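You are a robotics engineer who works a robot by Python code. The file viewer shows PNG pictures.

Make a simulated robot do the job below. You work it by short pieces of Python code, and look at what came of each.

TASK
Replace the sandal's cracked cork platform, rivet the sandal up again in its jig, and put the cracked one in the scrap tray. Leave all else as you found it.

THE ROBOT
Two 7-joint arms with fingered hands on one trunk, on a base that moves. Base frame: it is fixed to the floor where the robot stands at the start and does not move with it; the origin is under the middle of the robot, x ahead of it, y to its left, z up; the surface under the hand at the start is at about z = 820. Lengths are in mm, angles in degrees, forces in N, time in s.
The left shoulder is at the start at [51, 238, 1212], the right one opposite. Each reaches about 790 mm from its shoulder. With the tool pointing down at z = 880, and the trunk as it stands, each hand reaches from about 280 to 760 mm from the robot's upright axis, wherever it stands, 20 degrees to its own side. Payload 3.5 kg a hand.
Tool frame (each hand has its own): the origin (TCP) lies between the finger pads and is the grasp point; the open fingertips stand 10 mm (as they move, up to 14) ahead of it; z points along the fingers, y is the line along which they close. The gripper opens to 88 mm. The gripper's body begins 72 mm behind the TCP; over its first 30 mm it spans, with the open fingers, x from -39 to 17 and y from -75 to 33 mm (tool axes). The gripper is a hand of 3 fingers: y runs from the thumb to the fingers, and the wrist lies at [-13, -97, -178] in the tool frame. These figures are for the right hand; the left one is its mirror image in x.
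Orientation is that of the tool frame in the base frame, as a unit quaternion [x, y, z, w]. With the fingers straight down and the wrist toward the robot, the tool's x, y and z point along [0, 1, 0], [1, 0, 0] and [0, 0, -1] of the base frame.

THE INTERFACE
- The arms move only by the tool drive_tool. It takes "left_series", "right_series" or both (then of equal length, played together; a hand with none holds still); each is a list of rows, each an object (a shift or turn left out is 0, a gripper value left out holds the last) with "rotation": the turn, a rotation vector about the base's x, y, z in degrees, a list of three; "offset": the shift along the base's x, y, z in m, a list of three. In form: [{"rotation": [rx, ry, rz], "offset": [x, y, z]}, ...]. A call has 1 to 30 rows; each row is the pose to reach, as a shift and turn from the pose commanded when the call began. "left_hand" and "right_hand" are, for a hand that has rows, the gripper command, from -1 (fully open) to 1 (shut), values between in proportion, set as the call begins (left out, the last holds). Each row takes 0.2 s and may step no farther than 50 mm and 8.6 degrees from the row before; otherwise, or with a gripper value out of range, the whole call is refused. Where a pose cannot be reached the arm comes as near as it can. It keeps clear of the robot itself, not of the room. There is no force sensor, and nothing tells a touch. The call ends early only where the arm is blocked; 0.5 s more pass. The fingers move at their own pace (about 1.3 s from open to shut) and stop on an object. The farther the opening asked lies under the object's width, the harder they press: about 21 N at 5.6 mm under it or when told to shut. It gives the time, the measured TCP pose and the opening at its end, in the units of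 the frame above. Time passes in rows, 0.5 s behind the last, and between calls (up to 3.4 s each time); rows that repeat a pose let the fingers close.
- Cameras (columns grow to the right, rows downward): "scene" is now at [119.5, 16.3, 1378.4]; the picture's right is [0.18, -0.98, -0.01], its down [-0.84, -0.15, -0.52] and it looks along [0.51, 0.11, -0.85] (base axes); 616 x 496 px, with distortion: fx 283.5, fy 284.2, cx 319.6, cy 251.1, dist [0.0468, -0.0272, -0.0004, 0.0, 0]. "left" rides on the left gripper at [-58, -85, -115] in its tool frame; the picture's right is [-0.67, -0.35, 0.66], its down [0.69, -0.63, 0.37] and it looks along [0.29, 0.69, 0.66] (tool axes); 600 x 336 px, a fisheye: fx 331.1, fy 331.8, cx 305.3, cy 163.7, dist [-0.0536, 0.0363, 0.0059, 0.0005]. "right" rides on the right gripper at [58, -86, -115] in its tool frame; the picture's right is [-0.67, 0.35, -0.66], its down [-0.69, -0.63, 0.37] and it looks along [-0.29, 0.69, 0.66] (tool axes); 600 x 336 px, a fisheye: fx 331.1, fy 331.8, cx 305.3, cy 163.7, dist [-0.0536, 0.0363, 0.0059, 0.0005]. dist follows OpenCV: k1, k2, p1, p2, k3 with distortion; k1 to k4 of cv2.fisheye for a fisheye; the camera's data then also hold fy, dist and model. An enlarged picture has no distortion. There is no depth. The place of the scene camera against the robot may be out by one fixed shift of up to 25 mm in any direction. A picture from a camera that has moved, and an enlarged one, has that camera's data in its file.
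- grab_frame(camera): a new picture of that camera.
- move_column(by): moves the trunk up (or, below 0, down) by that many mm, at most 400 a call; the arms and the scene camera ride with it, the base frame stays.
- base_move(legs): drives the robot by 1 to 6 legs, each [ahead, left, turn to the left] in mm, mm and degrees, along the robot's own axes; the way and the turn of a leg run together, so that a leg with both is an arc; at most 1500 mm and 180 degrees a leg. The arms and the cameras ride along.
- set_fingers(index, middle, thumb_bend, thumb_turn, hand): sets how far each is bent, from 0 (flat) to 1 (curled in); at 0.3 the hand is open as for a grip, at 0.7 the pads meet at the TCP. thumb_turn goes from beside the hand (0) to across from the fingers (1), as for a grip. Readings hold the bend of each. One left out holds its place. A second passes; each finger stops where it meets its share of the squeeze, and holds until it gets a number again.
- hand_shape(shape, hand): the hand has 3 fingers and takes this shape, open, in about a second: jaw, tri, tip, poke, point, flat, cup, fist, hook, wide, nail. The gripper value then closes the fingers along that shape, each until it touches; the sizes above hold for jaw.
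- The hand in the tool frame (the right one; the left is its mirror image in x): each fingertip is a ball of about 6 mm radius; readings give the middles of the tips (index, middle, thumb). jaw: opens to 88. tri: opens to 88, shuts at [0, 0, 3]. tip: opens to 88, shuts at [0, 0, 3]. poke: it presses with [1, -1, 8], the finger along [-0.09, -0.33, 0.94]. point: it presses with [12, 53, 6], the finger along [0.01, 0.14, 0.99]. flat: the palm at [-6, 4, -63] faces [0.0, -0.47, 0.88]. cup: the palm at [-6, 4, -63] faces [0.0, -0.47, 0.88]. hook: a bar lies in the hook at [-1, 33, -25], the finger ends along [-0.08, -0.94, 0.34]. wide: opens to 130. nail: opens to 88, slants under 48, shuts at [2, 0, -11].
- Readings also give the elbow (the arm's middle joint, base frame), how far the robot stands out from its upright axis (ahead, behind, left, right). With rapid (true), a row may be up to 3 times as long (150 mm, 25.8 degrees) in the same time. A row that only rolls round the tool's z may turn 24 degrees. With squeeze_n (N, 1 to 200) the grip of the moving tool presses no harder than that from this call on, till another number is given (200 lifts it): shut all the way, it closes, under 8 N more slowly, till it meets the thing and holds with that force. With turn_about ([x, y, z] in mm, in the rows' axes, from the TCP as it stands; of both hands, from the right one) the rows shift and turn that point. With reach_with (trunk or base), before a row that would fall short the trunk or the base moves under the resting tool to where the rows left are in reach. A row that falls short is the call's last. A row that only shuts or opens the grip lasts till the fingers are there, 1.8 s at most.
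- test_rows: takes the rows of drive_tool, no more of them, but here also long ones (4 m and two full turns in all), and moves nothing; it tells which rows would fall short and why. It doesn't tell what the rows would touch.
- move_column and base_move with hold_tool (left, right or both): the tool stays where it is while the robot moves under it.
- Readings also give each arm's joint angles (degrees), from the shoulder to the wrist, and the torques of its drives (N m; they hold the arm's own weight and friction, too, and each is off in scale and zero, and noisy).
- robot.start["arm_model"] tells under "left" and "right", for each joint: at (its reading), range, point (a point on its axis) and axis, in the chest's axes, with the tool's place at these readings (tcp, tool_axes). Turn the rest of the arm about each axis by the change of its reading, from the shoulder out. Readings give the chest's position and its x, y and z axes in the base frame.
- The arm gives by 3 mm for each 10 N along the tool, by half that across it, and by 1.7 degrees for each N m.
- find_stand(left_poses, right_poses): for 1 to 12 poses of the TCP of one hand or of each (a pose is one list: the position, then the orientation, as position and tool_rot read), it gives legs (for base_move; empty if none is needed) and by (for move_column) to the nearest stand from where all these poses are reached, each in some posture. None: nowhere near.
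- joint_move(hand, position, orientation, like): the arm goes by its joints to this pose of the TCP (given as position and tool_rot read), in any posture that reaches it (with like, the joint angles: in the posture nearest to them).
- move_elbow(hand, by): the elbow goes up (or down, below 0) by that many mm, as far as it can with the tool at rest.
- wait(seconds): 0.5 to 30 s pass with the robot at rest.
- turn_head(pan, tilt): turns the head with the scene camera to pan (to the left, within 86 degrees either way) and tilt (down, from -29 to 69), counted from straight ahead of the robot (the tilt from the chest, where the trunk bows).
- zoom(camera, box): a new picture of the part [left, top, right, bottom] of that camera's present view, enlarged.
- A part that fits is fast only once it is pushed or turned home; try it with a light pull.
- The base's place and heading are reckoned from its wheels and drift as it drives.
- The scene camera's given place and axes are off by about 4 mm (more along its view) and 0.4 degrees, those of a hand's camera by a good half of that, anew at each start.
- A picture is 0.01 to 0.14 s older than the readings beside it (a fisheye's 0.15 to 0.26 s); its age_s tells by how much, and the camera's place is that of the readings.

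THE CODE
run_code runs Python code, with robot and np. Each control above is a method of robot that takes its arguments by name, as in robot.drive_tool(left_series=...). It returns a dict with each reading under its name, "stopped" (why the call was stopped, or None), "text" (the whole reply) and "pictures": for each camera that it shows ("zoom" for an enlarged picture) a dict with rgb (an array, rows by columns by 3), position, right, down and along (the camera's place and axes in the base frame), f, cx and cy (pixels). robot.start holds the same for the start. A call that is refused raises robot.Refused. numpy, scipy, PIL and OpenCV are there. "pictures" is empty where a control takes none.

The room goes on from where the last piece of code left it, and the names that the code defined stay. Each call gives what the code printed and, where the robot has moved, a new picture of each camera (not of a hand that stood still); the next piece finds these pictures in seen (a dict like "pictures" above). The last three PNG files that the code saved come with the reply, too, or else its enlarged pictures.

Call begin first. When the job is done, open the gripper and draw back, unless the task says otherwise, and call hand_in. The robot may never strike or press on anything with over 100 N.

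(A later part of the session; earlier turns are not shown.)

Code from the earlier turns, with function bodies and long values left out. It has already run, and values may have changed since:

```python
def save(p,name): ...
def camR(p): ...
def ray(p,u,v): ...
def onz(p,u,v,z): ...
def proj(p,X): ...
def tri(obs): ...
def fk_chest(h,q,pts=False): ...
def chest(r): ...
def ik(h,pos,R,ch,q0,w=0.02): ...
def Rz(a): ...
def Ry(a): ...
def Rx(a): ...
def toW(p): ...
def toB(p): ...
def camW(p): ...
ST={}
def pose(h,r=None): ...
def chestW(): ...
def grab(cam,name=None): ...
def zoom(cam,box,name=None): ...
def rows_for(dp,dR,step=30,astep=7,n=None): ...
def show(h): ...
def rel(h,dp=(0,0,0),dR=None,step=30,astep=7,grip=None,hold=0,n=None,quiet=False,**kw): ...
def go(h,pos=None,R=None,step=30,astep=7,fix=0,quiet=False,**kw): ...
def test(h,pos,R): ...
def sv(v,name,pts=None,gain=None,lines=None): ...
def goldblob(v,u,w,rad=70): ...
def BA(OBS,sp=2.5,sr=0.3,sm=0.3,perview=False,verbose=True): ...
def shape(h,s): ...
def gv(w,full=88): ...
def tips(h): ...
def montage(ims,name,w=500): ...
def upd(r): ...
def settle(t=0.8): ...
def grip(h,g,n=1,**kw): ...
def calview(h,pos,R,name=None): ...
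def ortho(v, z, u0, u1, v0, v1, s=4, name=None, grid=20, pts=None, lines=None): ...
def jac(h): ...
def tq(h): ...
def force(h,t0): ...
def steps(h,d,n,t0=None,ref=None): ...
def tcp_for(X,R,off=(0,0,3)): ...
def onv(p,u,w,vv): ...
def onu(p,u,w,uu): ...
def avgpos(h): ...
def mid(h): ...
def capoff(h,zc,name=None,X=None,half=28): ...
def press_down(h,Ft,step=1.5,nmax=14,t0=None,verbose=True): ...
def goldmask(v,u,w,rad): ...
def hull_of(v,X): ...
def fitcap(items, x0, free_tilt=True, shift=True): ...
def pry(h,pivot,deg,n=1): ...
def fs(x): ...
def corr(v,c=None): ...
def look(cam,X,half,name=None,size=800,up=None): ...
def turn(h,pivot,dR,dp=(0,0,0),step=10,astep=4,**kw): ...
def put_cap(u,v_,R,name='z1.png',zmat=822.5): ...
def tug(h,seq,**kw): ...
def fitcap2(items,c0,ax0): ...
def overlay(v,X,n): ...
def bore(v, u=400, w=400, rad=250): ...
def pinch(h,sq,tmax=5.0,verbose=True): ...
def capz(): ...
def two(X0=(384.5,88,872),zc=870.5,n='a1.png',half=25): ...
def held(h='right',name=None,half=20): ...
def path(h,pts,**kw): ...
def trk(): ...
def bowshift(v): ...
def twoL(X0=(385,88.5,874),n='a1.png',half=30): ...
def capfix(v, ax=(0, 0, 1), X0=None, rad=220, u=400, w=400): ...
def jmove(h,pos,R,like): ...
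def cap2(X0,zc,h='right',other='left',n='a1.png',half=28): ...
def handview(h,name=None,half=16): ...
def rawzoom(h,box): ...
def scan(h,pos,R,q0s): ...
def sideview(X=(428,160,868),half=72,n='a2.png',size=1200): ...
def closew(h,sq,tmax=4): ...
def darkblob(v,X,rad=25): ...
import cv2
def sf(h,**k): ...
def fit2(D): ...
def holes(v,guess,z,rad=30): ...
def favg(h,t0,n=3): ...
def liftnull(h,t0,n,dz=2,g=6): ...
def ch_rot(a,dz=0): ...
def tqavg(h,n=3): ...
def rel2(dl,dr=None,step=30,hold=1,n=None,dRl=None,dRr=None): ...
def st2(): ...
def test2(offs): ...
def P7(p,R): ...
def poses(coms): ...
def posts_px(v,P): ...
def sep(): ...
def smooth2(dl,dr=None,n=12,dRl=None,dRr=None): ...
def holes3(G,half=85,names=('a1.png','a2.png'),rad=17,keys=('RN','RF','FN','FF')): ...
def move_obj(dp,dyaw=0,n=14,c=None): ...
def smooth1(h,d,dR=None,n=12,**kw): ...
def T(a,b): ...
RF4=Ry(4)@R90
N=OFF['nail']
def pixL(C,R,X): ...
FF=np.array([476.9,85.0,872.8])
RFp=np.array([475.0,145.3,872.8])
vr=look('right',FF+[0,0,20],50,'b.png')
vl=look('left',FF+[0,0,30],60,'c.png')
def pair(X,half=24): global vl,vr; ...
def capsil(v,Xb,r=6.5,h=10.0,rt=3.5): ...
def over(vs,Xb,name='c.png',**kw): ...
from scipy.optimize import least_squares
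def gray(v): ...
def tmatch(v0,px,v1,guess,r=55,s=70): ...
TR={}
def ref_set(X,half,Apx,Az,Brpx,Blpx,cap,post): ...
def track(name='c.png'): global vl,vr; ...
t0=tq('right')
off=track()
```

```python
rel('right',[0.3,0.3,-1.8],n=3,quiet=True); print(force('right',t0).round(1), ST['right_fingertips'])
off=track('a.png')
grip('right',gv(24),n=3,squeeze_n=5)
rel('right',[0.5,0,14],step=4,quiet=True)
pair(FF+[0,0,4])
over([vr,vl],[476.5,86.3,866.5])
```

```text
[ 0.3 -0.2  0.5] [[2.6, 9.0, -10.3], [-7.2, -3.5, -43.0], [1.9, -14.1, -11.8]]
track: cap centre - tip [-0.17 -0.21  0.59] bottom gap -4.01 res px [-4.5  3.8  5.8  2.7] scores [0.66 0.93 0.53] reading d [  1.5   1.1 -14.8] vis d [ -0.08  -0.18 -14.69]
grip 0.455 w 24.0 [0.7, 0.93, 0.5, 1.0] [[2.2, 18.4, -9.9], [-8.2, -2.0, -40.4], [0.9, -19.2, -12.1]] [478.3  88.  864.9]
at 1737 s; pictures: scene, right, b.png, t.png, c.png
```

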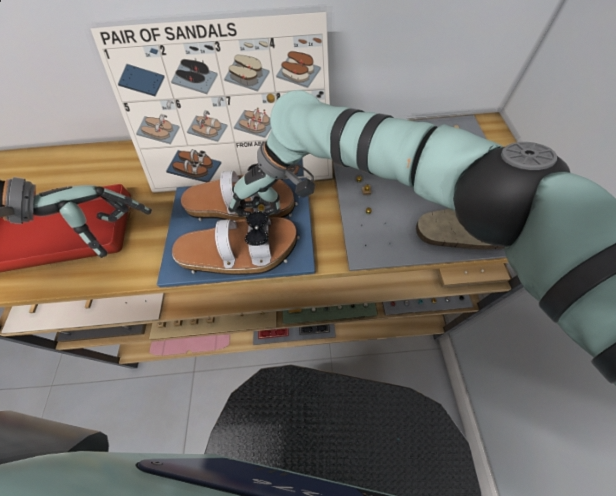

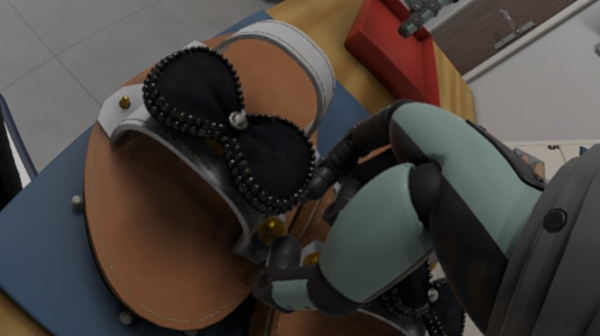

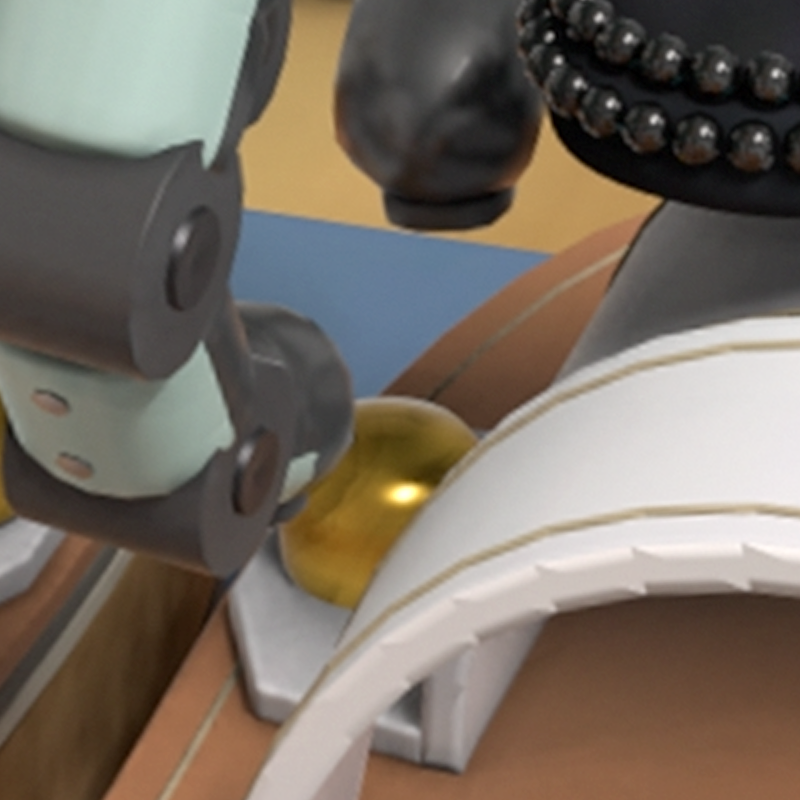

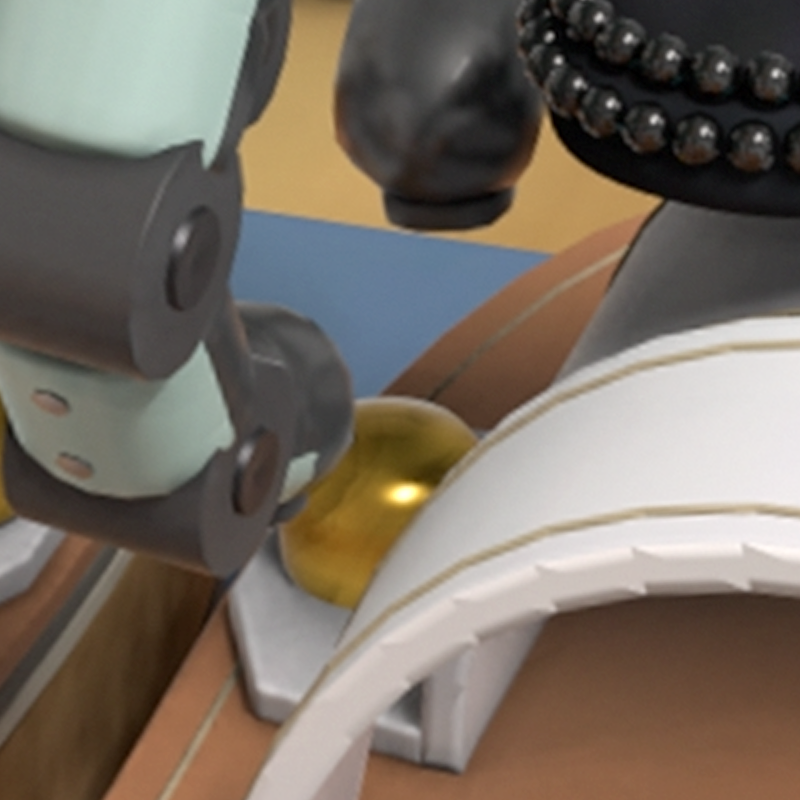

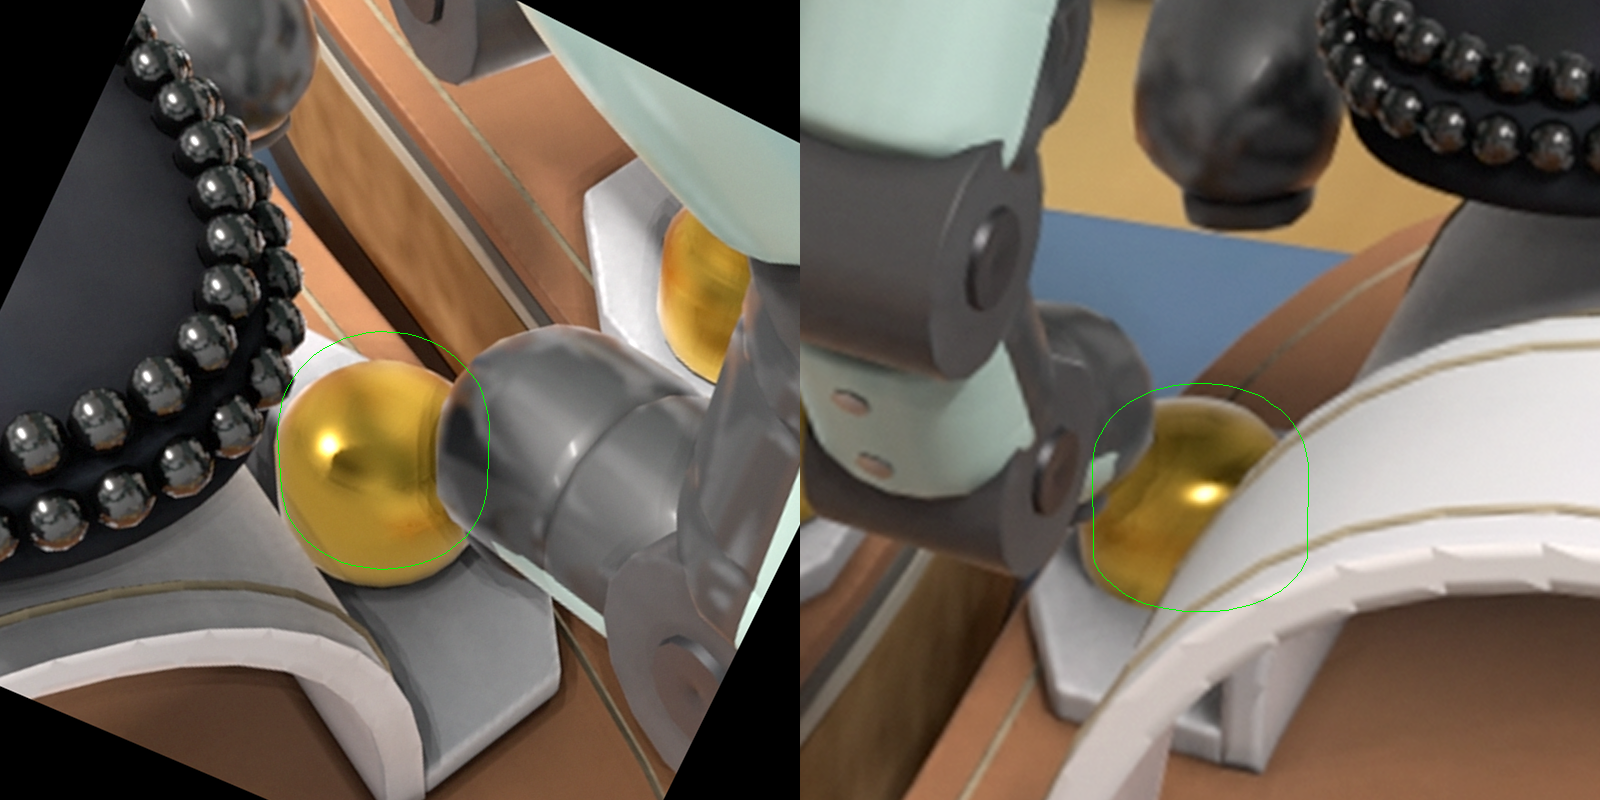

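```python
smooth1('right',[2,0,52],n=8)
p,R=pose('right')
grip('right',gv(28),n=1,squeeze_n=5)
tg=tcp_for([504.5,-139.5,852],RF4,N)
smooth1('right',[tg[0]-p[0],tg[1]-p[1],-5],n=12)
p,R=pose('right')
smooth1('right',tg-p,dR=RF4@R.T,n=8)
d=cap2(np.array([504.5,-139.5,836.]),832.0,half=30,other=None)
```

```text
right pos [481.2  89.  932.6] rot [ 2.9  2.9 89.8] w 24.0 elbow [ 300. -209. 1148.] q [93.2, 2.0, -77.3, 49.6, 134.8, -68.2, -30.1] chestz 1176.5 stopped None
grip 0.364 w 27.6 [0.67, 0.93, 0.5, 1.0] [[2.4, 20.3, -9.7], [-8.2, -2.0, -40.4], [1.9, -20.9, -12.1]] [481.2  88.8 932.6]
right pos [ 506.1 -141.1  926.7] rot [ 3.2  3.1 89.9] w 27.6 elbow [ 273. -367. 1144.] q [83.8, 30.8, -73.8, 62.2, 142.9, -80.4, -42.3] chestz 1173.5 stopped None
right pos [ 504.1 -139.6  841. ] rot [ 3.1  3.1 89.9] w 27.6 elbow [ 269. -343. 1097.] q [76.5, 24.0, -74.8, 52.3, 138.7, -76.3, -52.3] chestz 1176.2 stopped None
own cam [ 504.21 -141.03  832.  ] [  1.67  -1.48 -20.23] dia 13.01
at 1752 s; pictures: scene, right, b0.png, a1.png
```

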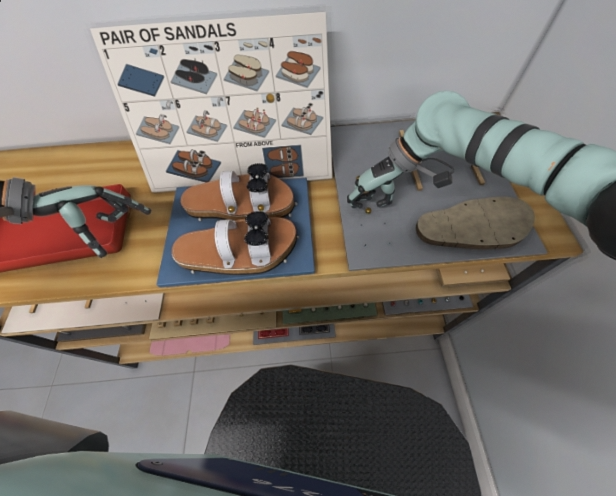

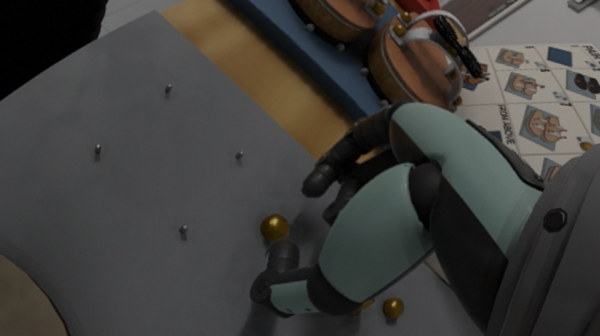

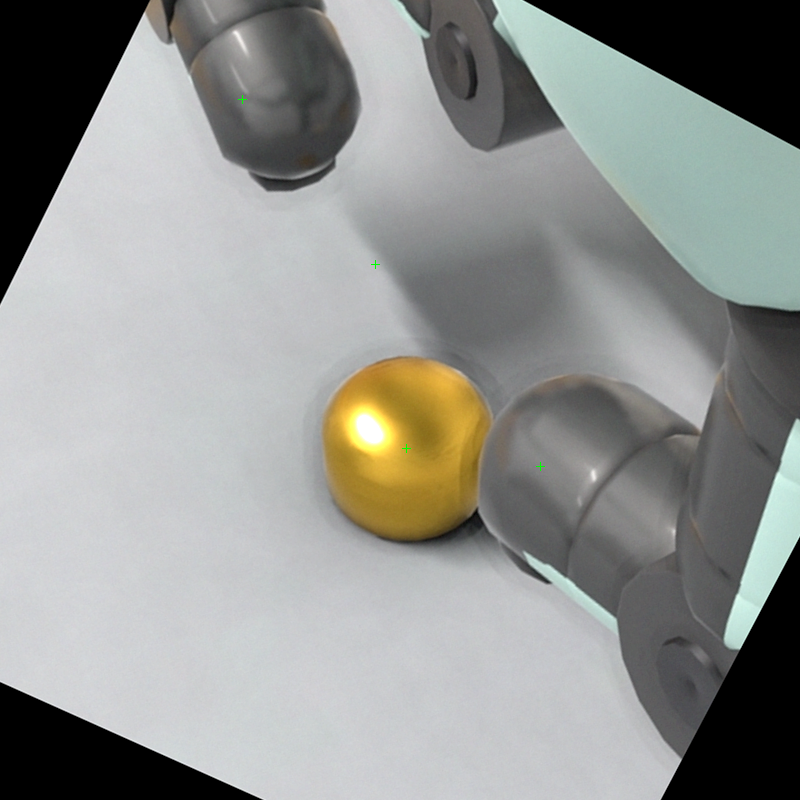

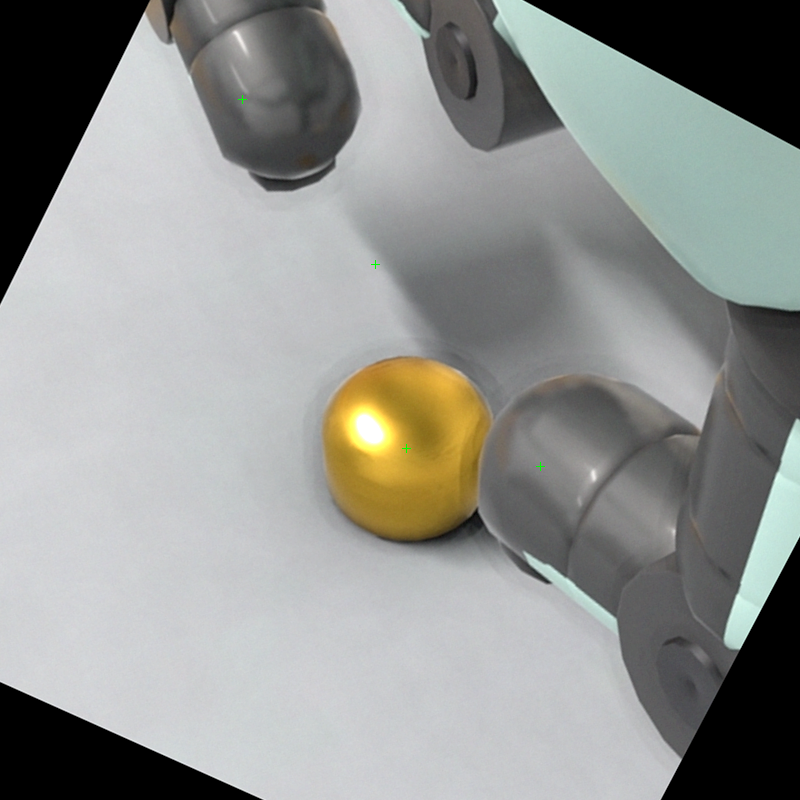

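```python
smooth1('right',[1.3,-0.6,-14],n=6)
t0=tq('right')
press_down('right',2.3,step=1.3,nmax=7,t0=t0)
d=cap2(np.array([504.5,-141,833.]),832.0,half=30,other=None)
if abs(d[0]-0.4)<1.6 and abs(d[1]+1)<3:
    pinch('right',5)
    rel('right',[0,0,16],step=4,grip=1,squeeze_n=1.0)
    ok,g,v=held('right','b.png')
    print(ST['right_fingertips'])
```

```text
right pos [ 506.  -140.7  825.1] rot [ 3.1  3.1 89.9] w 27.6 elbow [ 270. -334. 1088.] q [75.4, 22.1, -74.4, 48.8, 138.3, -76.6, -54.5] chestz 1176.2 stopped None
  right 0 [ 506.5 -140.9  824.6] [-0.1 -0.1  0.1]
  right 1 [ 507.1 -140.1  824.8] [-0.4 -0.4  0.7]
  right 2 [ 506.9 -140.4  824.6] [0.2 0.2 1. ]
  right 3 [ 506.2 -139.5  822.6] [0.  0.3 2.2]
  right 4 [ 506.3 -139.8  822.4] [-0.5  0.   3.5]
own cam [ 501.41 -140.28  832.  ] [-3.35 -0.5  -2.03] dia 13.07
at 1762 s; pictures: scene, right, b0.png, a1.png
```

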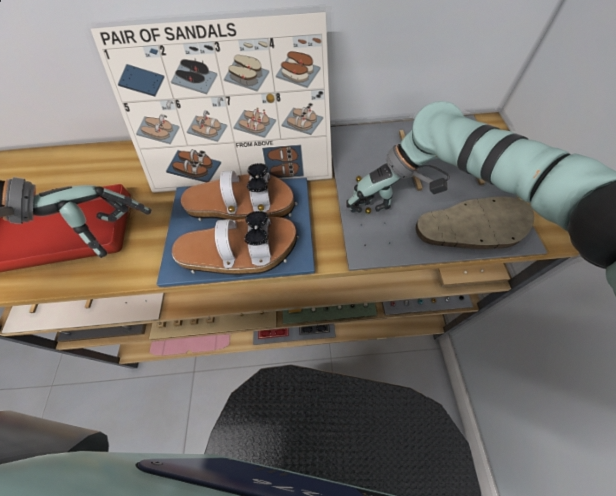

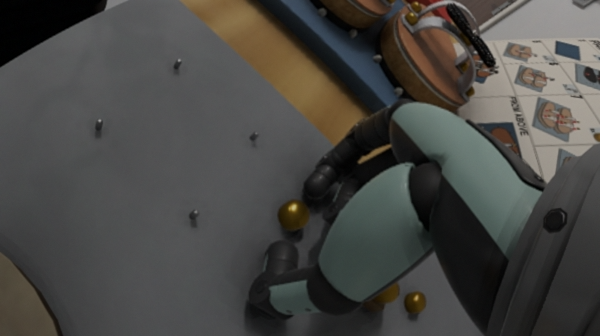

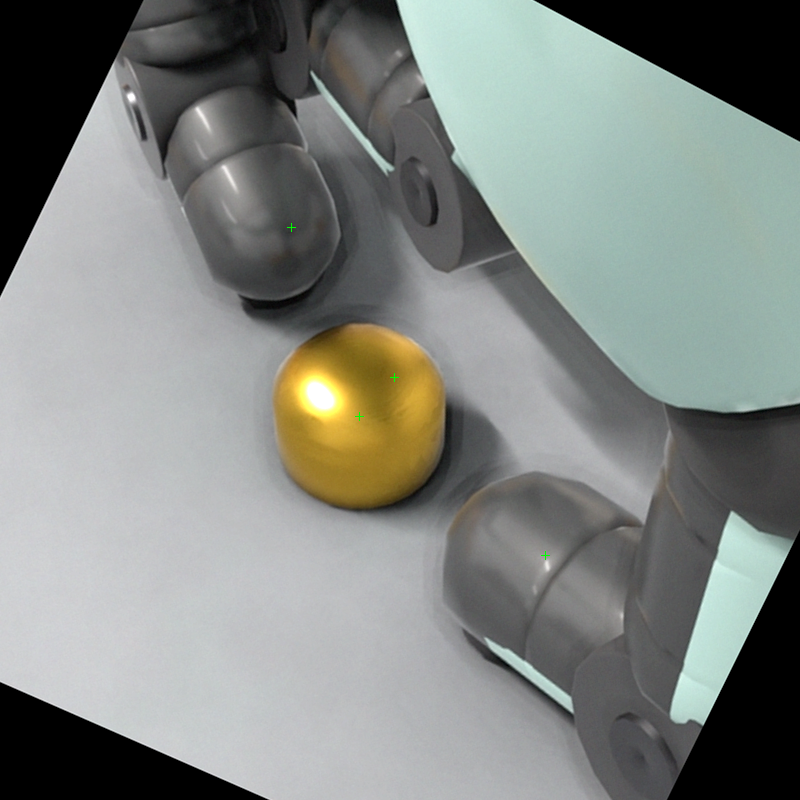

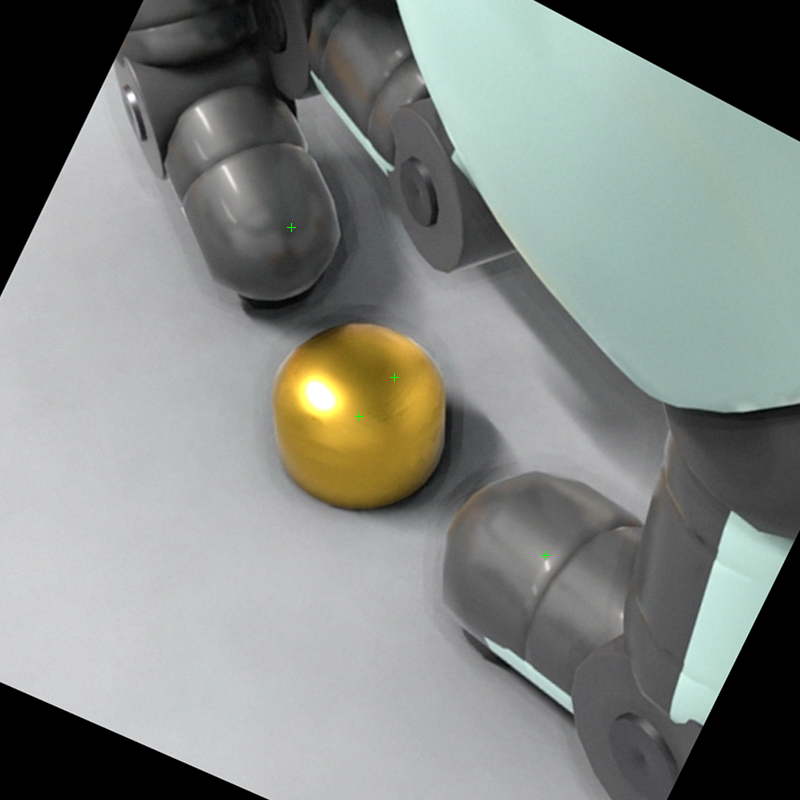

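```python
pinch('right',5)
rel('right',[0,0,16],step=4,grip=1,squeeze_n=1.0)
ok,g,v=held('right','b.png')
print(ST['right_fingertips'])
refRF=look('left',RFp+[0,0,8],24,'a.png')
```

```text
pinch [18.0, 10.8, 8.7, 8.7] [[2.9, 9.2, -10.8], [-6.7, -2.4, -47.0], [2.5, -10.8, -11.8]]
right pos [ 506.5 -139.2  836.4] rot [ 2.8  3.4 89.8] w 8.6 elbow [ 271. -339. 1092.] q [76.2, 22.8, -74.1, 50.4, 138.0, -77.1, -52.6] chestz 1175.8 stopped None
held? gap 21.6 w 8.6 blob [387. 470. 255.] dia 12.6
[[2.9, 9.2, -10.8], [-6.2, -2.8, -42.6], [2.3, -12.4, -11.5]]
at 1772 s; pictures: scene, right, b.png, a.png
```

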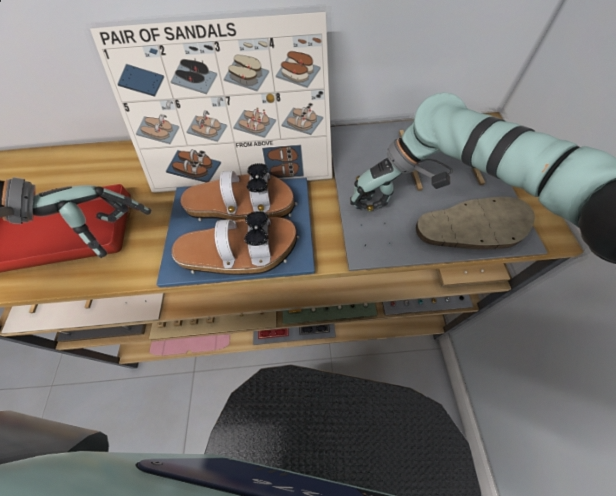

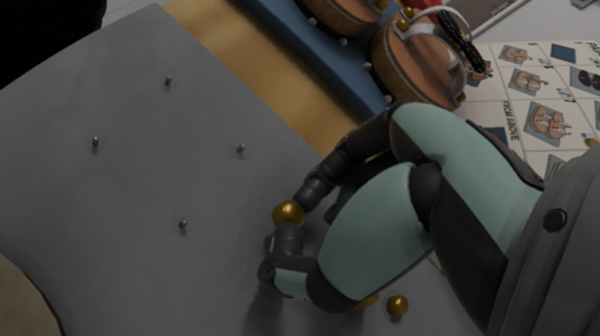

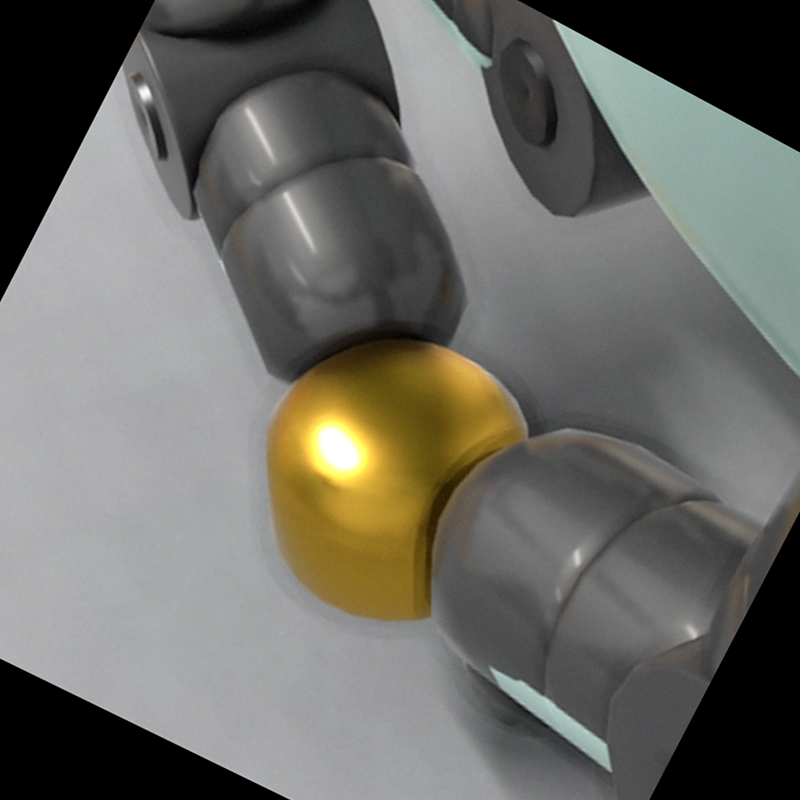

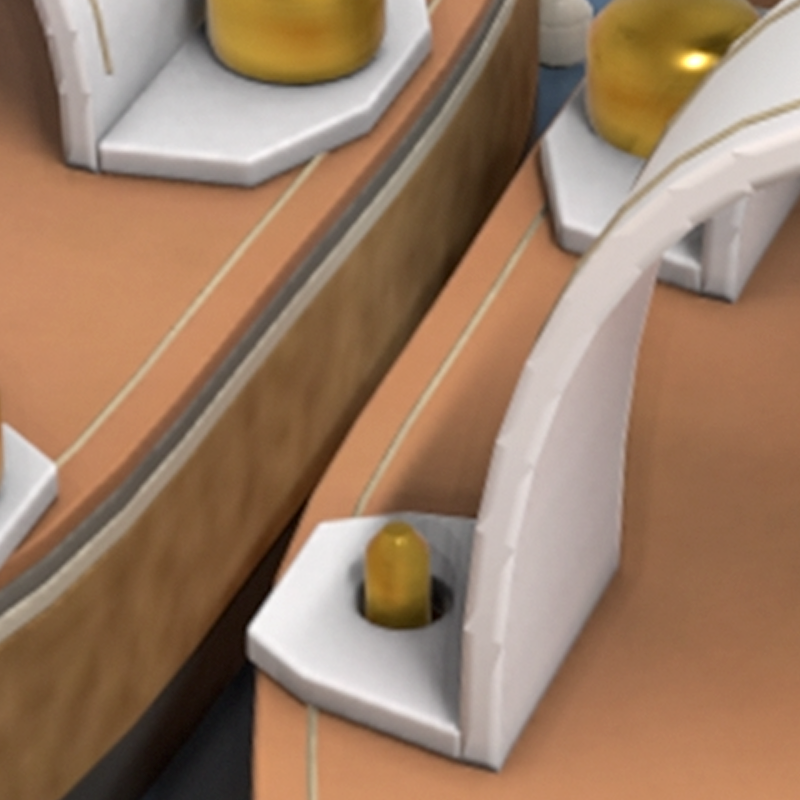

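```python
tgt=tcp_for(RFp+[2,1,19],RF4,N); print(tgt)
test('right',tgt-[0,0,16],RF4)
smooth1('right',[0,0,92],n=8)
p,R=pose('right')
smooth1('right',[tgt[0]+3-p[0],tgt[1]-p[1],3],dR=RF4@R.T,n=18)
p,R=pose('right')
smooth1('right',tgt-p,dR=RF4@R.T,n=10)
pair(RFp+[0,0,8])
```

```text
[478.53 146.3  880.67]
right hand would fall short: row 10 (row 10: the arm would meet the robot's body; short by 28.0 mm and 0.0 degrees; the last pose is in reach with the trunk moved by -150.0 mm; with reach_with the robot looks for a place from which the rows are in reach)
right fingertips at the last pose, as now bent (base frame): [[519.0, 18.0, 875.0], [526.0, 2.0, 906.0], [511.0, -2.0, 876.0]]
right pos [ 508.6 -140.1  927.8] rot [ 2.9  3.3 89.7] w 8.0 elbow [ 273. -364. 1144.] q [84.9, 30.3, -75.3, 61.3, 144.0, -80.2, -42.7] chestz 1173.9 stopped None
right pos [478.5 143.8 932.2] rot [ 3.2  3.1 89.9] w 7.9 elbow [ 282. -139. 1145.] q [96.9, -11.7, -75.6, 30.6, 138.3, -71.4, -33.8] chestz 1176.1 stopped None
right pos [480.2 143.2 923.2] rot [ 3.2  3.1 89.9] w 7.9 elbow [ 279. -136. 1145.] q [96.0, -12.8, -75.5, 28.8, 137.9, -71.3, -35.1] chestz 1176.1 stopped None
at 1787 s; pictures: scene, right, a.png, b.png
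```

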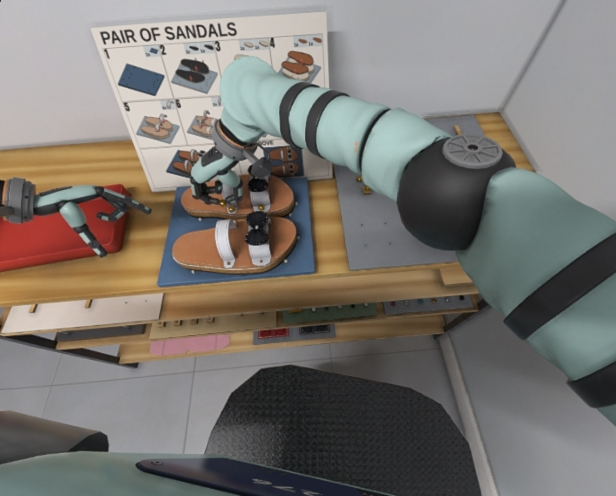

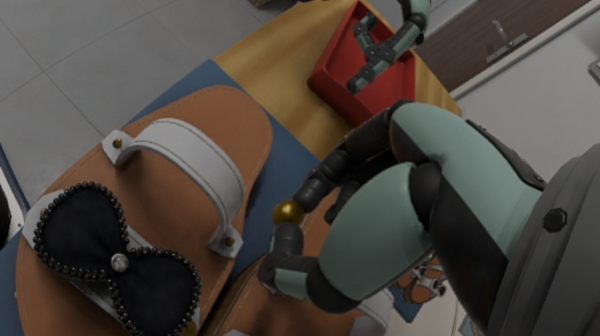

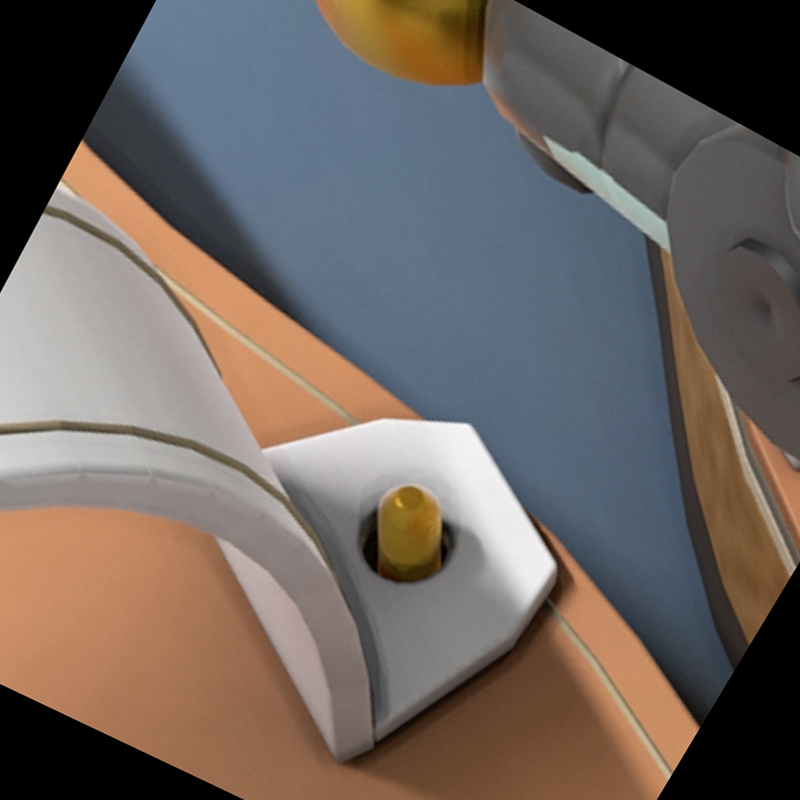

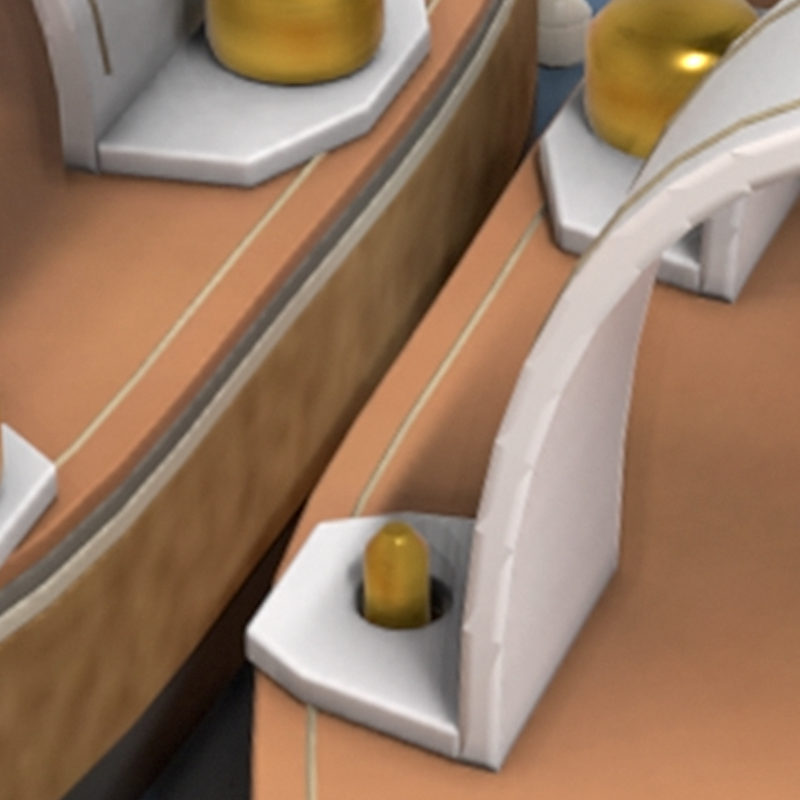

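```python
print({k:ST[k] for k in ST if 'base' in k})
p,R=pose('right')
rel('right',[0,-15,8],step=8)
r=upd(robot.base_move(legs=[[0,0,15]],hold_tool='both'))
print(r['stopped']); show('right'); show('left')
print({k:ST[k] for k in ST if 'base' in k})
ok,g,v=held('right','b.png')
test('right',tgt-[0,0,16],RF4)
```

```text
{}
right pos [478.6 128.4 930.2] rot [ 3.2  3.1 89.9] w 7.9 elbow [ 291. -162. 1146.] q [95.3, -6.8, -76.4, 38.5, 136.2, -69.6, -31.7] chestz 1176.1 stopped None
None
right pos [477.8 130.  932.1] rot [ 3.2  3.2 90.4] w 7.9 elbow [ 366. -218. 1169.] q [92.8, 20.5, -84.5, 69.8, 128.9, -54.4, -18.3] chestz 1174.9 stopped None
left pos [436.4 306.8 926.1] rot [-37.1  11.3 -33.5] w 76.4 elbow [ 136.  514. 1077.] q [23.2, 70.5, -19.4, 93.6, 139.9, -75.6, 4.0] chestz 1174.9 stopped None
{}
held? gap 21.8 w 7.9 blob [345. 461. 255.] dia 12.6
every row is in reach
right fingertips at the last pose, as now bent (base frame): [[518.0, 20.0, 874.0], [525.0, 4.0, 905.0], [510.0, -1.0, 875.0]]
at 1796 s; pictures: scene, right, b.png
```

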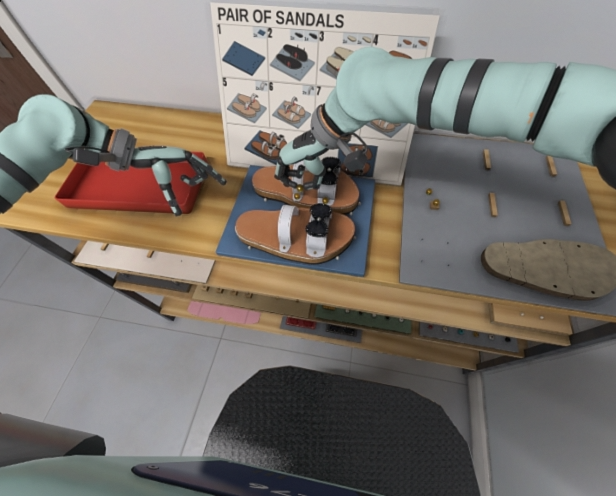

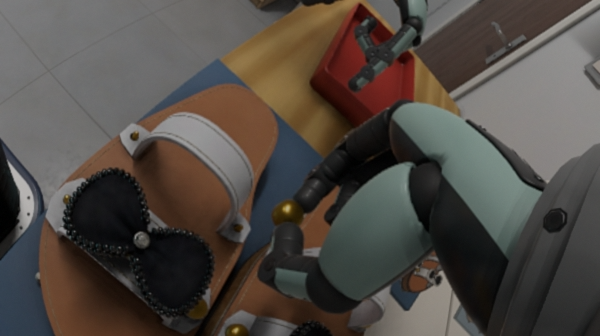

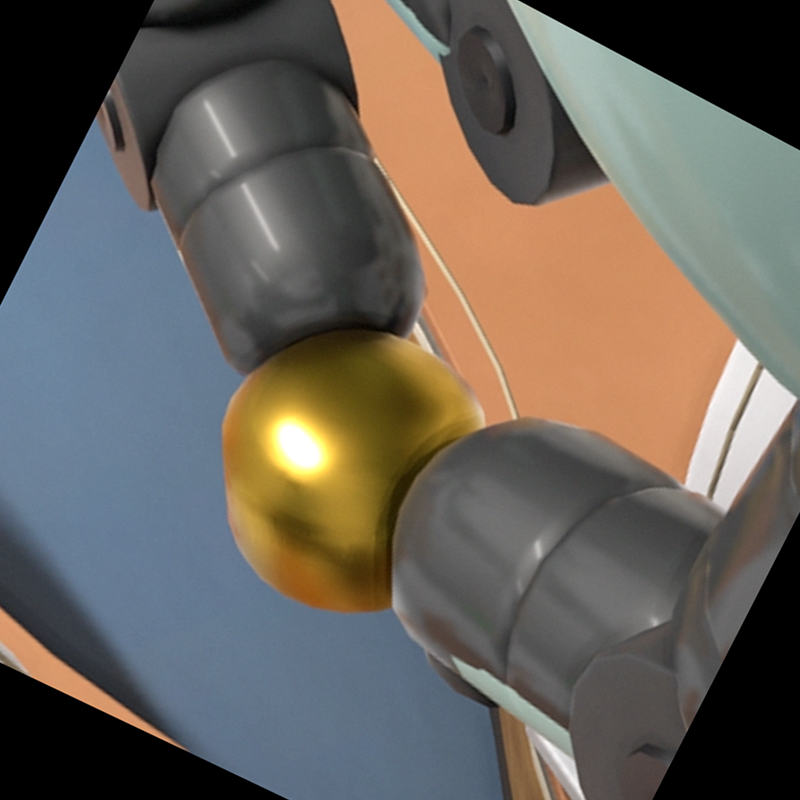

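```python
p,R=pose('right')
smooth1('right',[tgt[0]+2-p[0],tgt[1]-p[1],-18],dR=RF4@R.T,n=8)
pair(RFp+[0,0,24],40)
```

```text
right pos [480.6 147.1 913.2] rot [ 3.   3.  90.1] w 7.9 elbow [ 365. -196. 1154.] q [91.5, 15.9, -84.5, 64.3, 127.7, -53.8, -19.7] chestz 1174.9 stopped None
at 1805 s; pictures: scene, right, a.png, b.png
```

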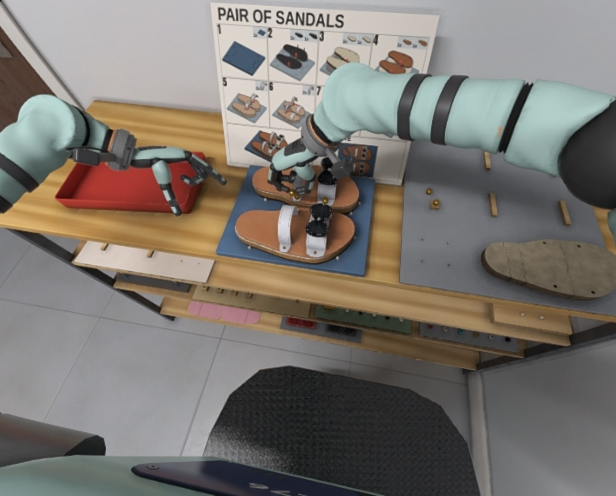

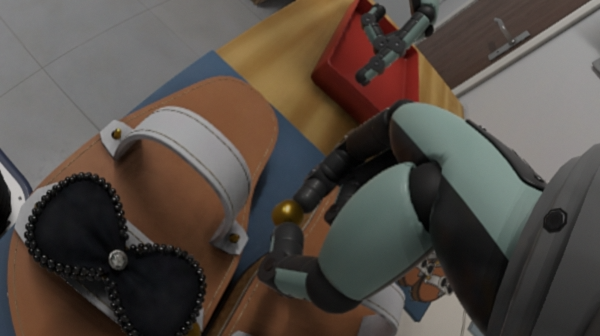

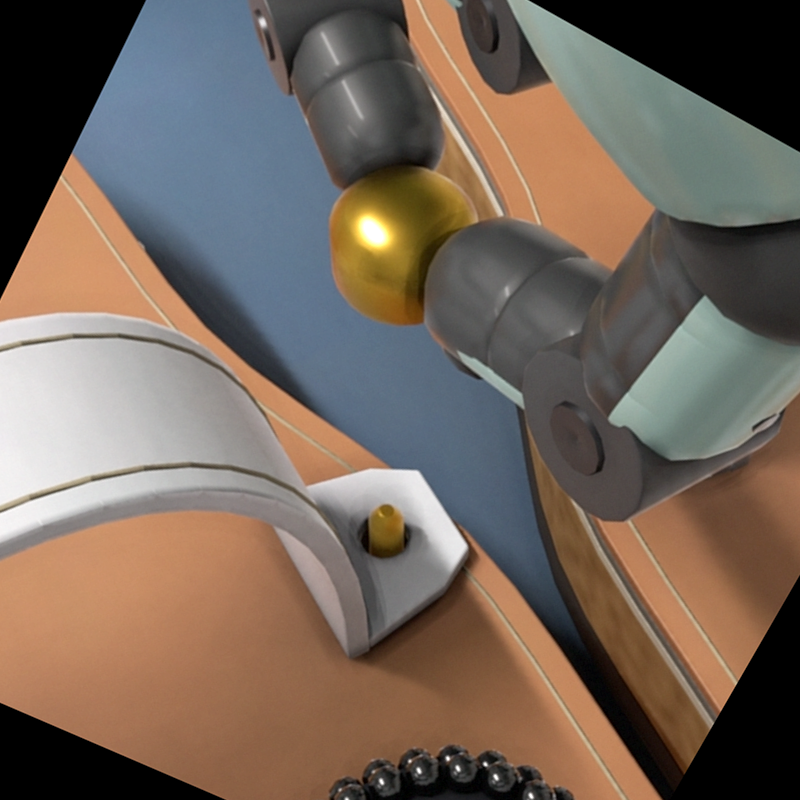

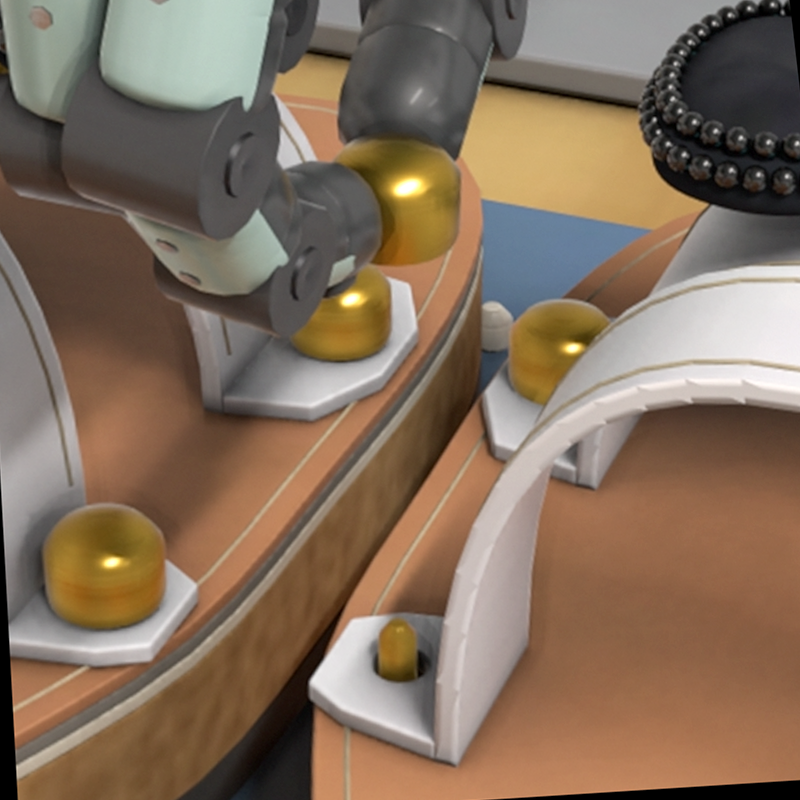

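```python
Xp,e=T((386,511),(398,623)); print('post',Xp,e)
Xc,e=T((404,244.5),(392.5,201)); print('cap',Xc,e)
d=Xp+[0.2,0,4.6+10.5]-Xc; print(d)
smooth1('right',d,n=8)
pair(Xp+[0,0,8])
```

```text
post [474.41 147.94 871.19] [0.24 0.24]
cap [475.62 145.91 919.56] [0.24 0.24]
[ -1.01   2.03 -33.27]
right pos [478.8 148.9 879.4] rot [ 3.   3.  90.1] w 8.6 elbow [ 360. -189. 1133.] q [87.9, 13.2, -84.6, 61.0, 125.5, -52.3, -22.5] chestz 1174.9 stopped None
at 1813 s; pictures: scene, right, a.png, b.png
```

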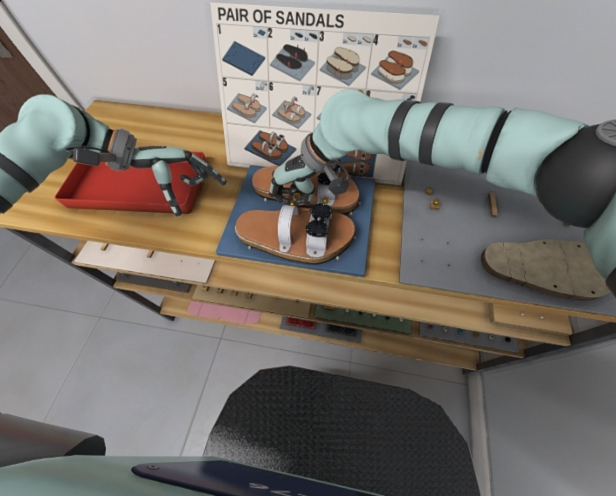

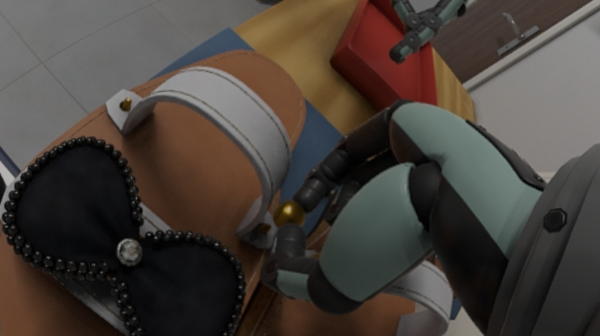

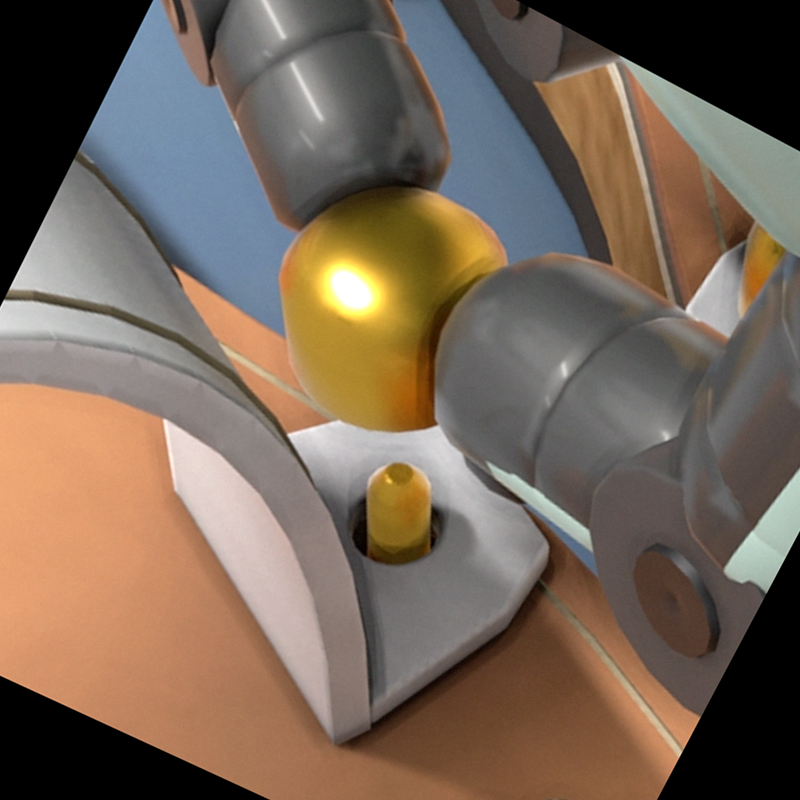

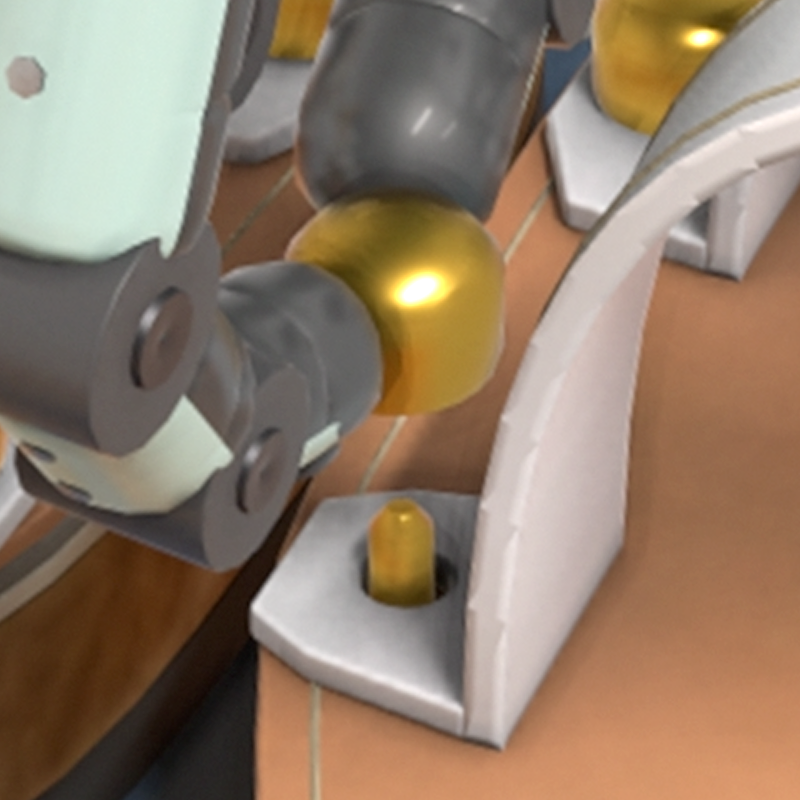

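```python
X0=Xp+[0,0,8]
Xp,e=T((399,473),(402,507)); print('post',Xp,e)
Xc,e=T((394.5,308.5),(394.5,304)); print('cap',Xc,e,Xc-Xp)
ref_set(X0,24,(368,715),866.5,(455,310),(262,470),Xc,Xp)
off=Xc-Xp
def approach(off,gap=1.8,tol=0.55,nmax=5):
    hist=[np.array(off[:2])]; cum=np.zeros(2); errs=[np.array(off[:2])]
    for i in range(nmax):
        c=-(np.mean(errs,0)+cum); dz=-(off[2]-4.6-gap)*(0.9 if i==0 else 0.6)
        smooth1('right',[c[0],c[1],dz],n=6 if abs(dz)>3 else 2); cum+=c
        off=track(); errs.append(off[:2]-cum)
        if np.hypot(*off[:2])<tol and off[2]-4.6<gap+1.2: break
    nxt=-(np.mean(errs,0)+cum); print('errs',np.round(errs,2),'next',nxt.round(2))
    return off,nxt
off,nxt=approach(off)
```

```text
post [474.29 148.24 871.49] [0.17 0.17]
cap [474.41 148.88 886.74] [0.12 0.12] [ 0.12  0.64 15.25]
right pos [478.9 148.4 871.4] rot [ 2.9  2.9 90.1] w 8.6 elbow [ 359. -190. 1124.] q [87.0, 12.8, -84.6, 60.1, 125.1, -52.1, -23.3] chestz 1174.9 stopped None
track: cap centre - tip [ 0.45 -0.26  7.29] bottom gap 2.69 res px [ 0.1 -0.1 -0.1 -0.1] scores [0.98 0.99 0.58] reading d [-0.2 -0.4 -8.2] vis d [ 0.33 -0.9  -7.96]
errs [[0.12 0.64]
 [0.57 0.38]] next [-0.23  0.13]
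at 1820 s; pictures: scene, right, c.png
```

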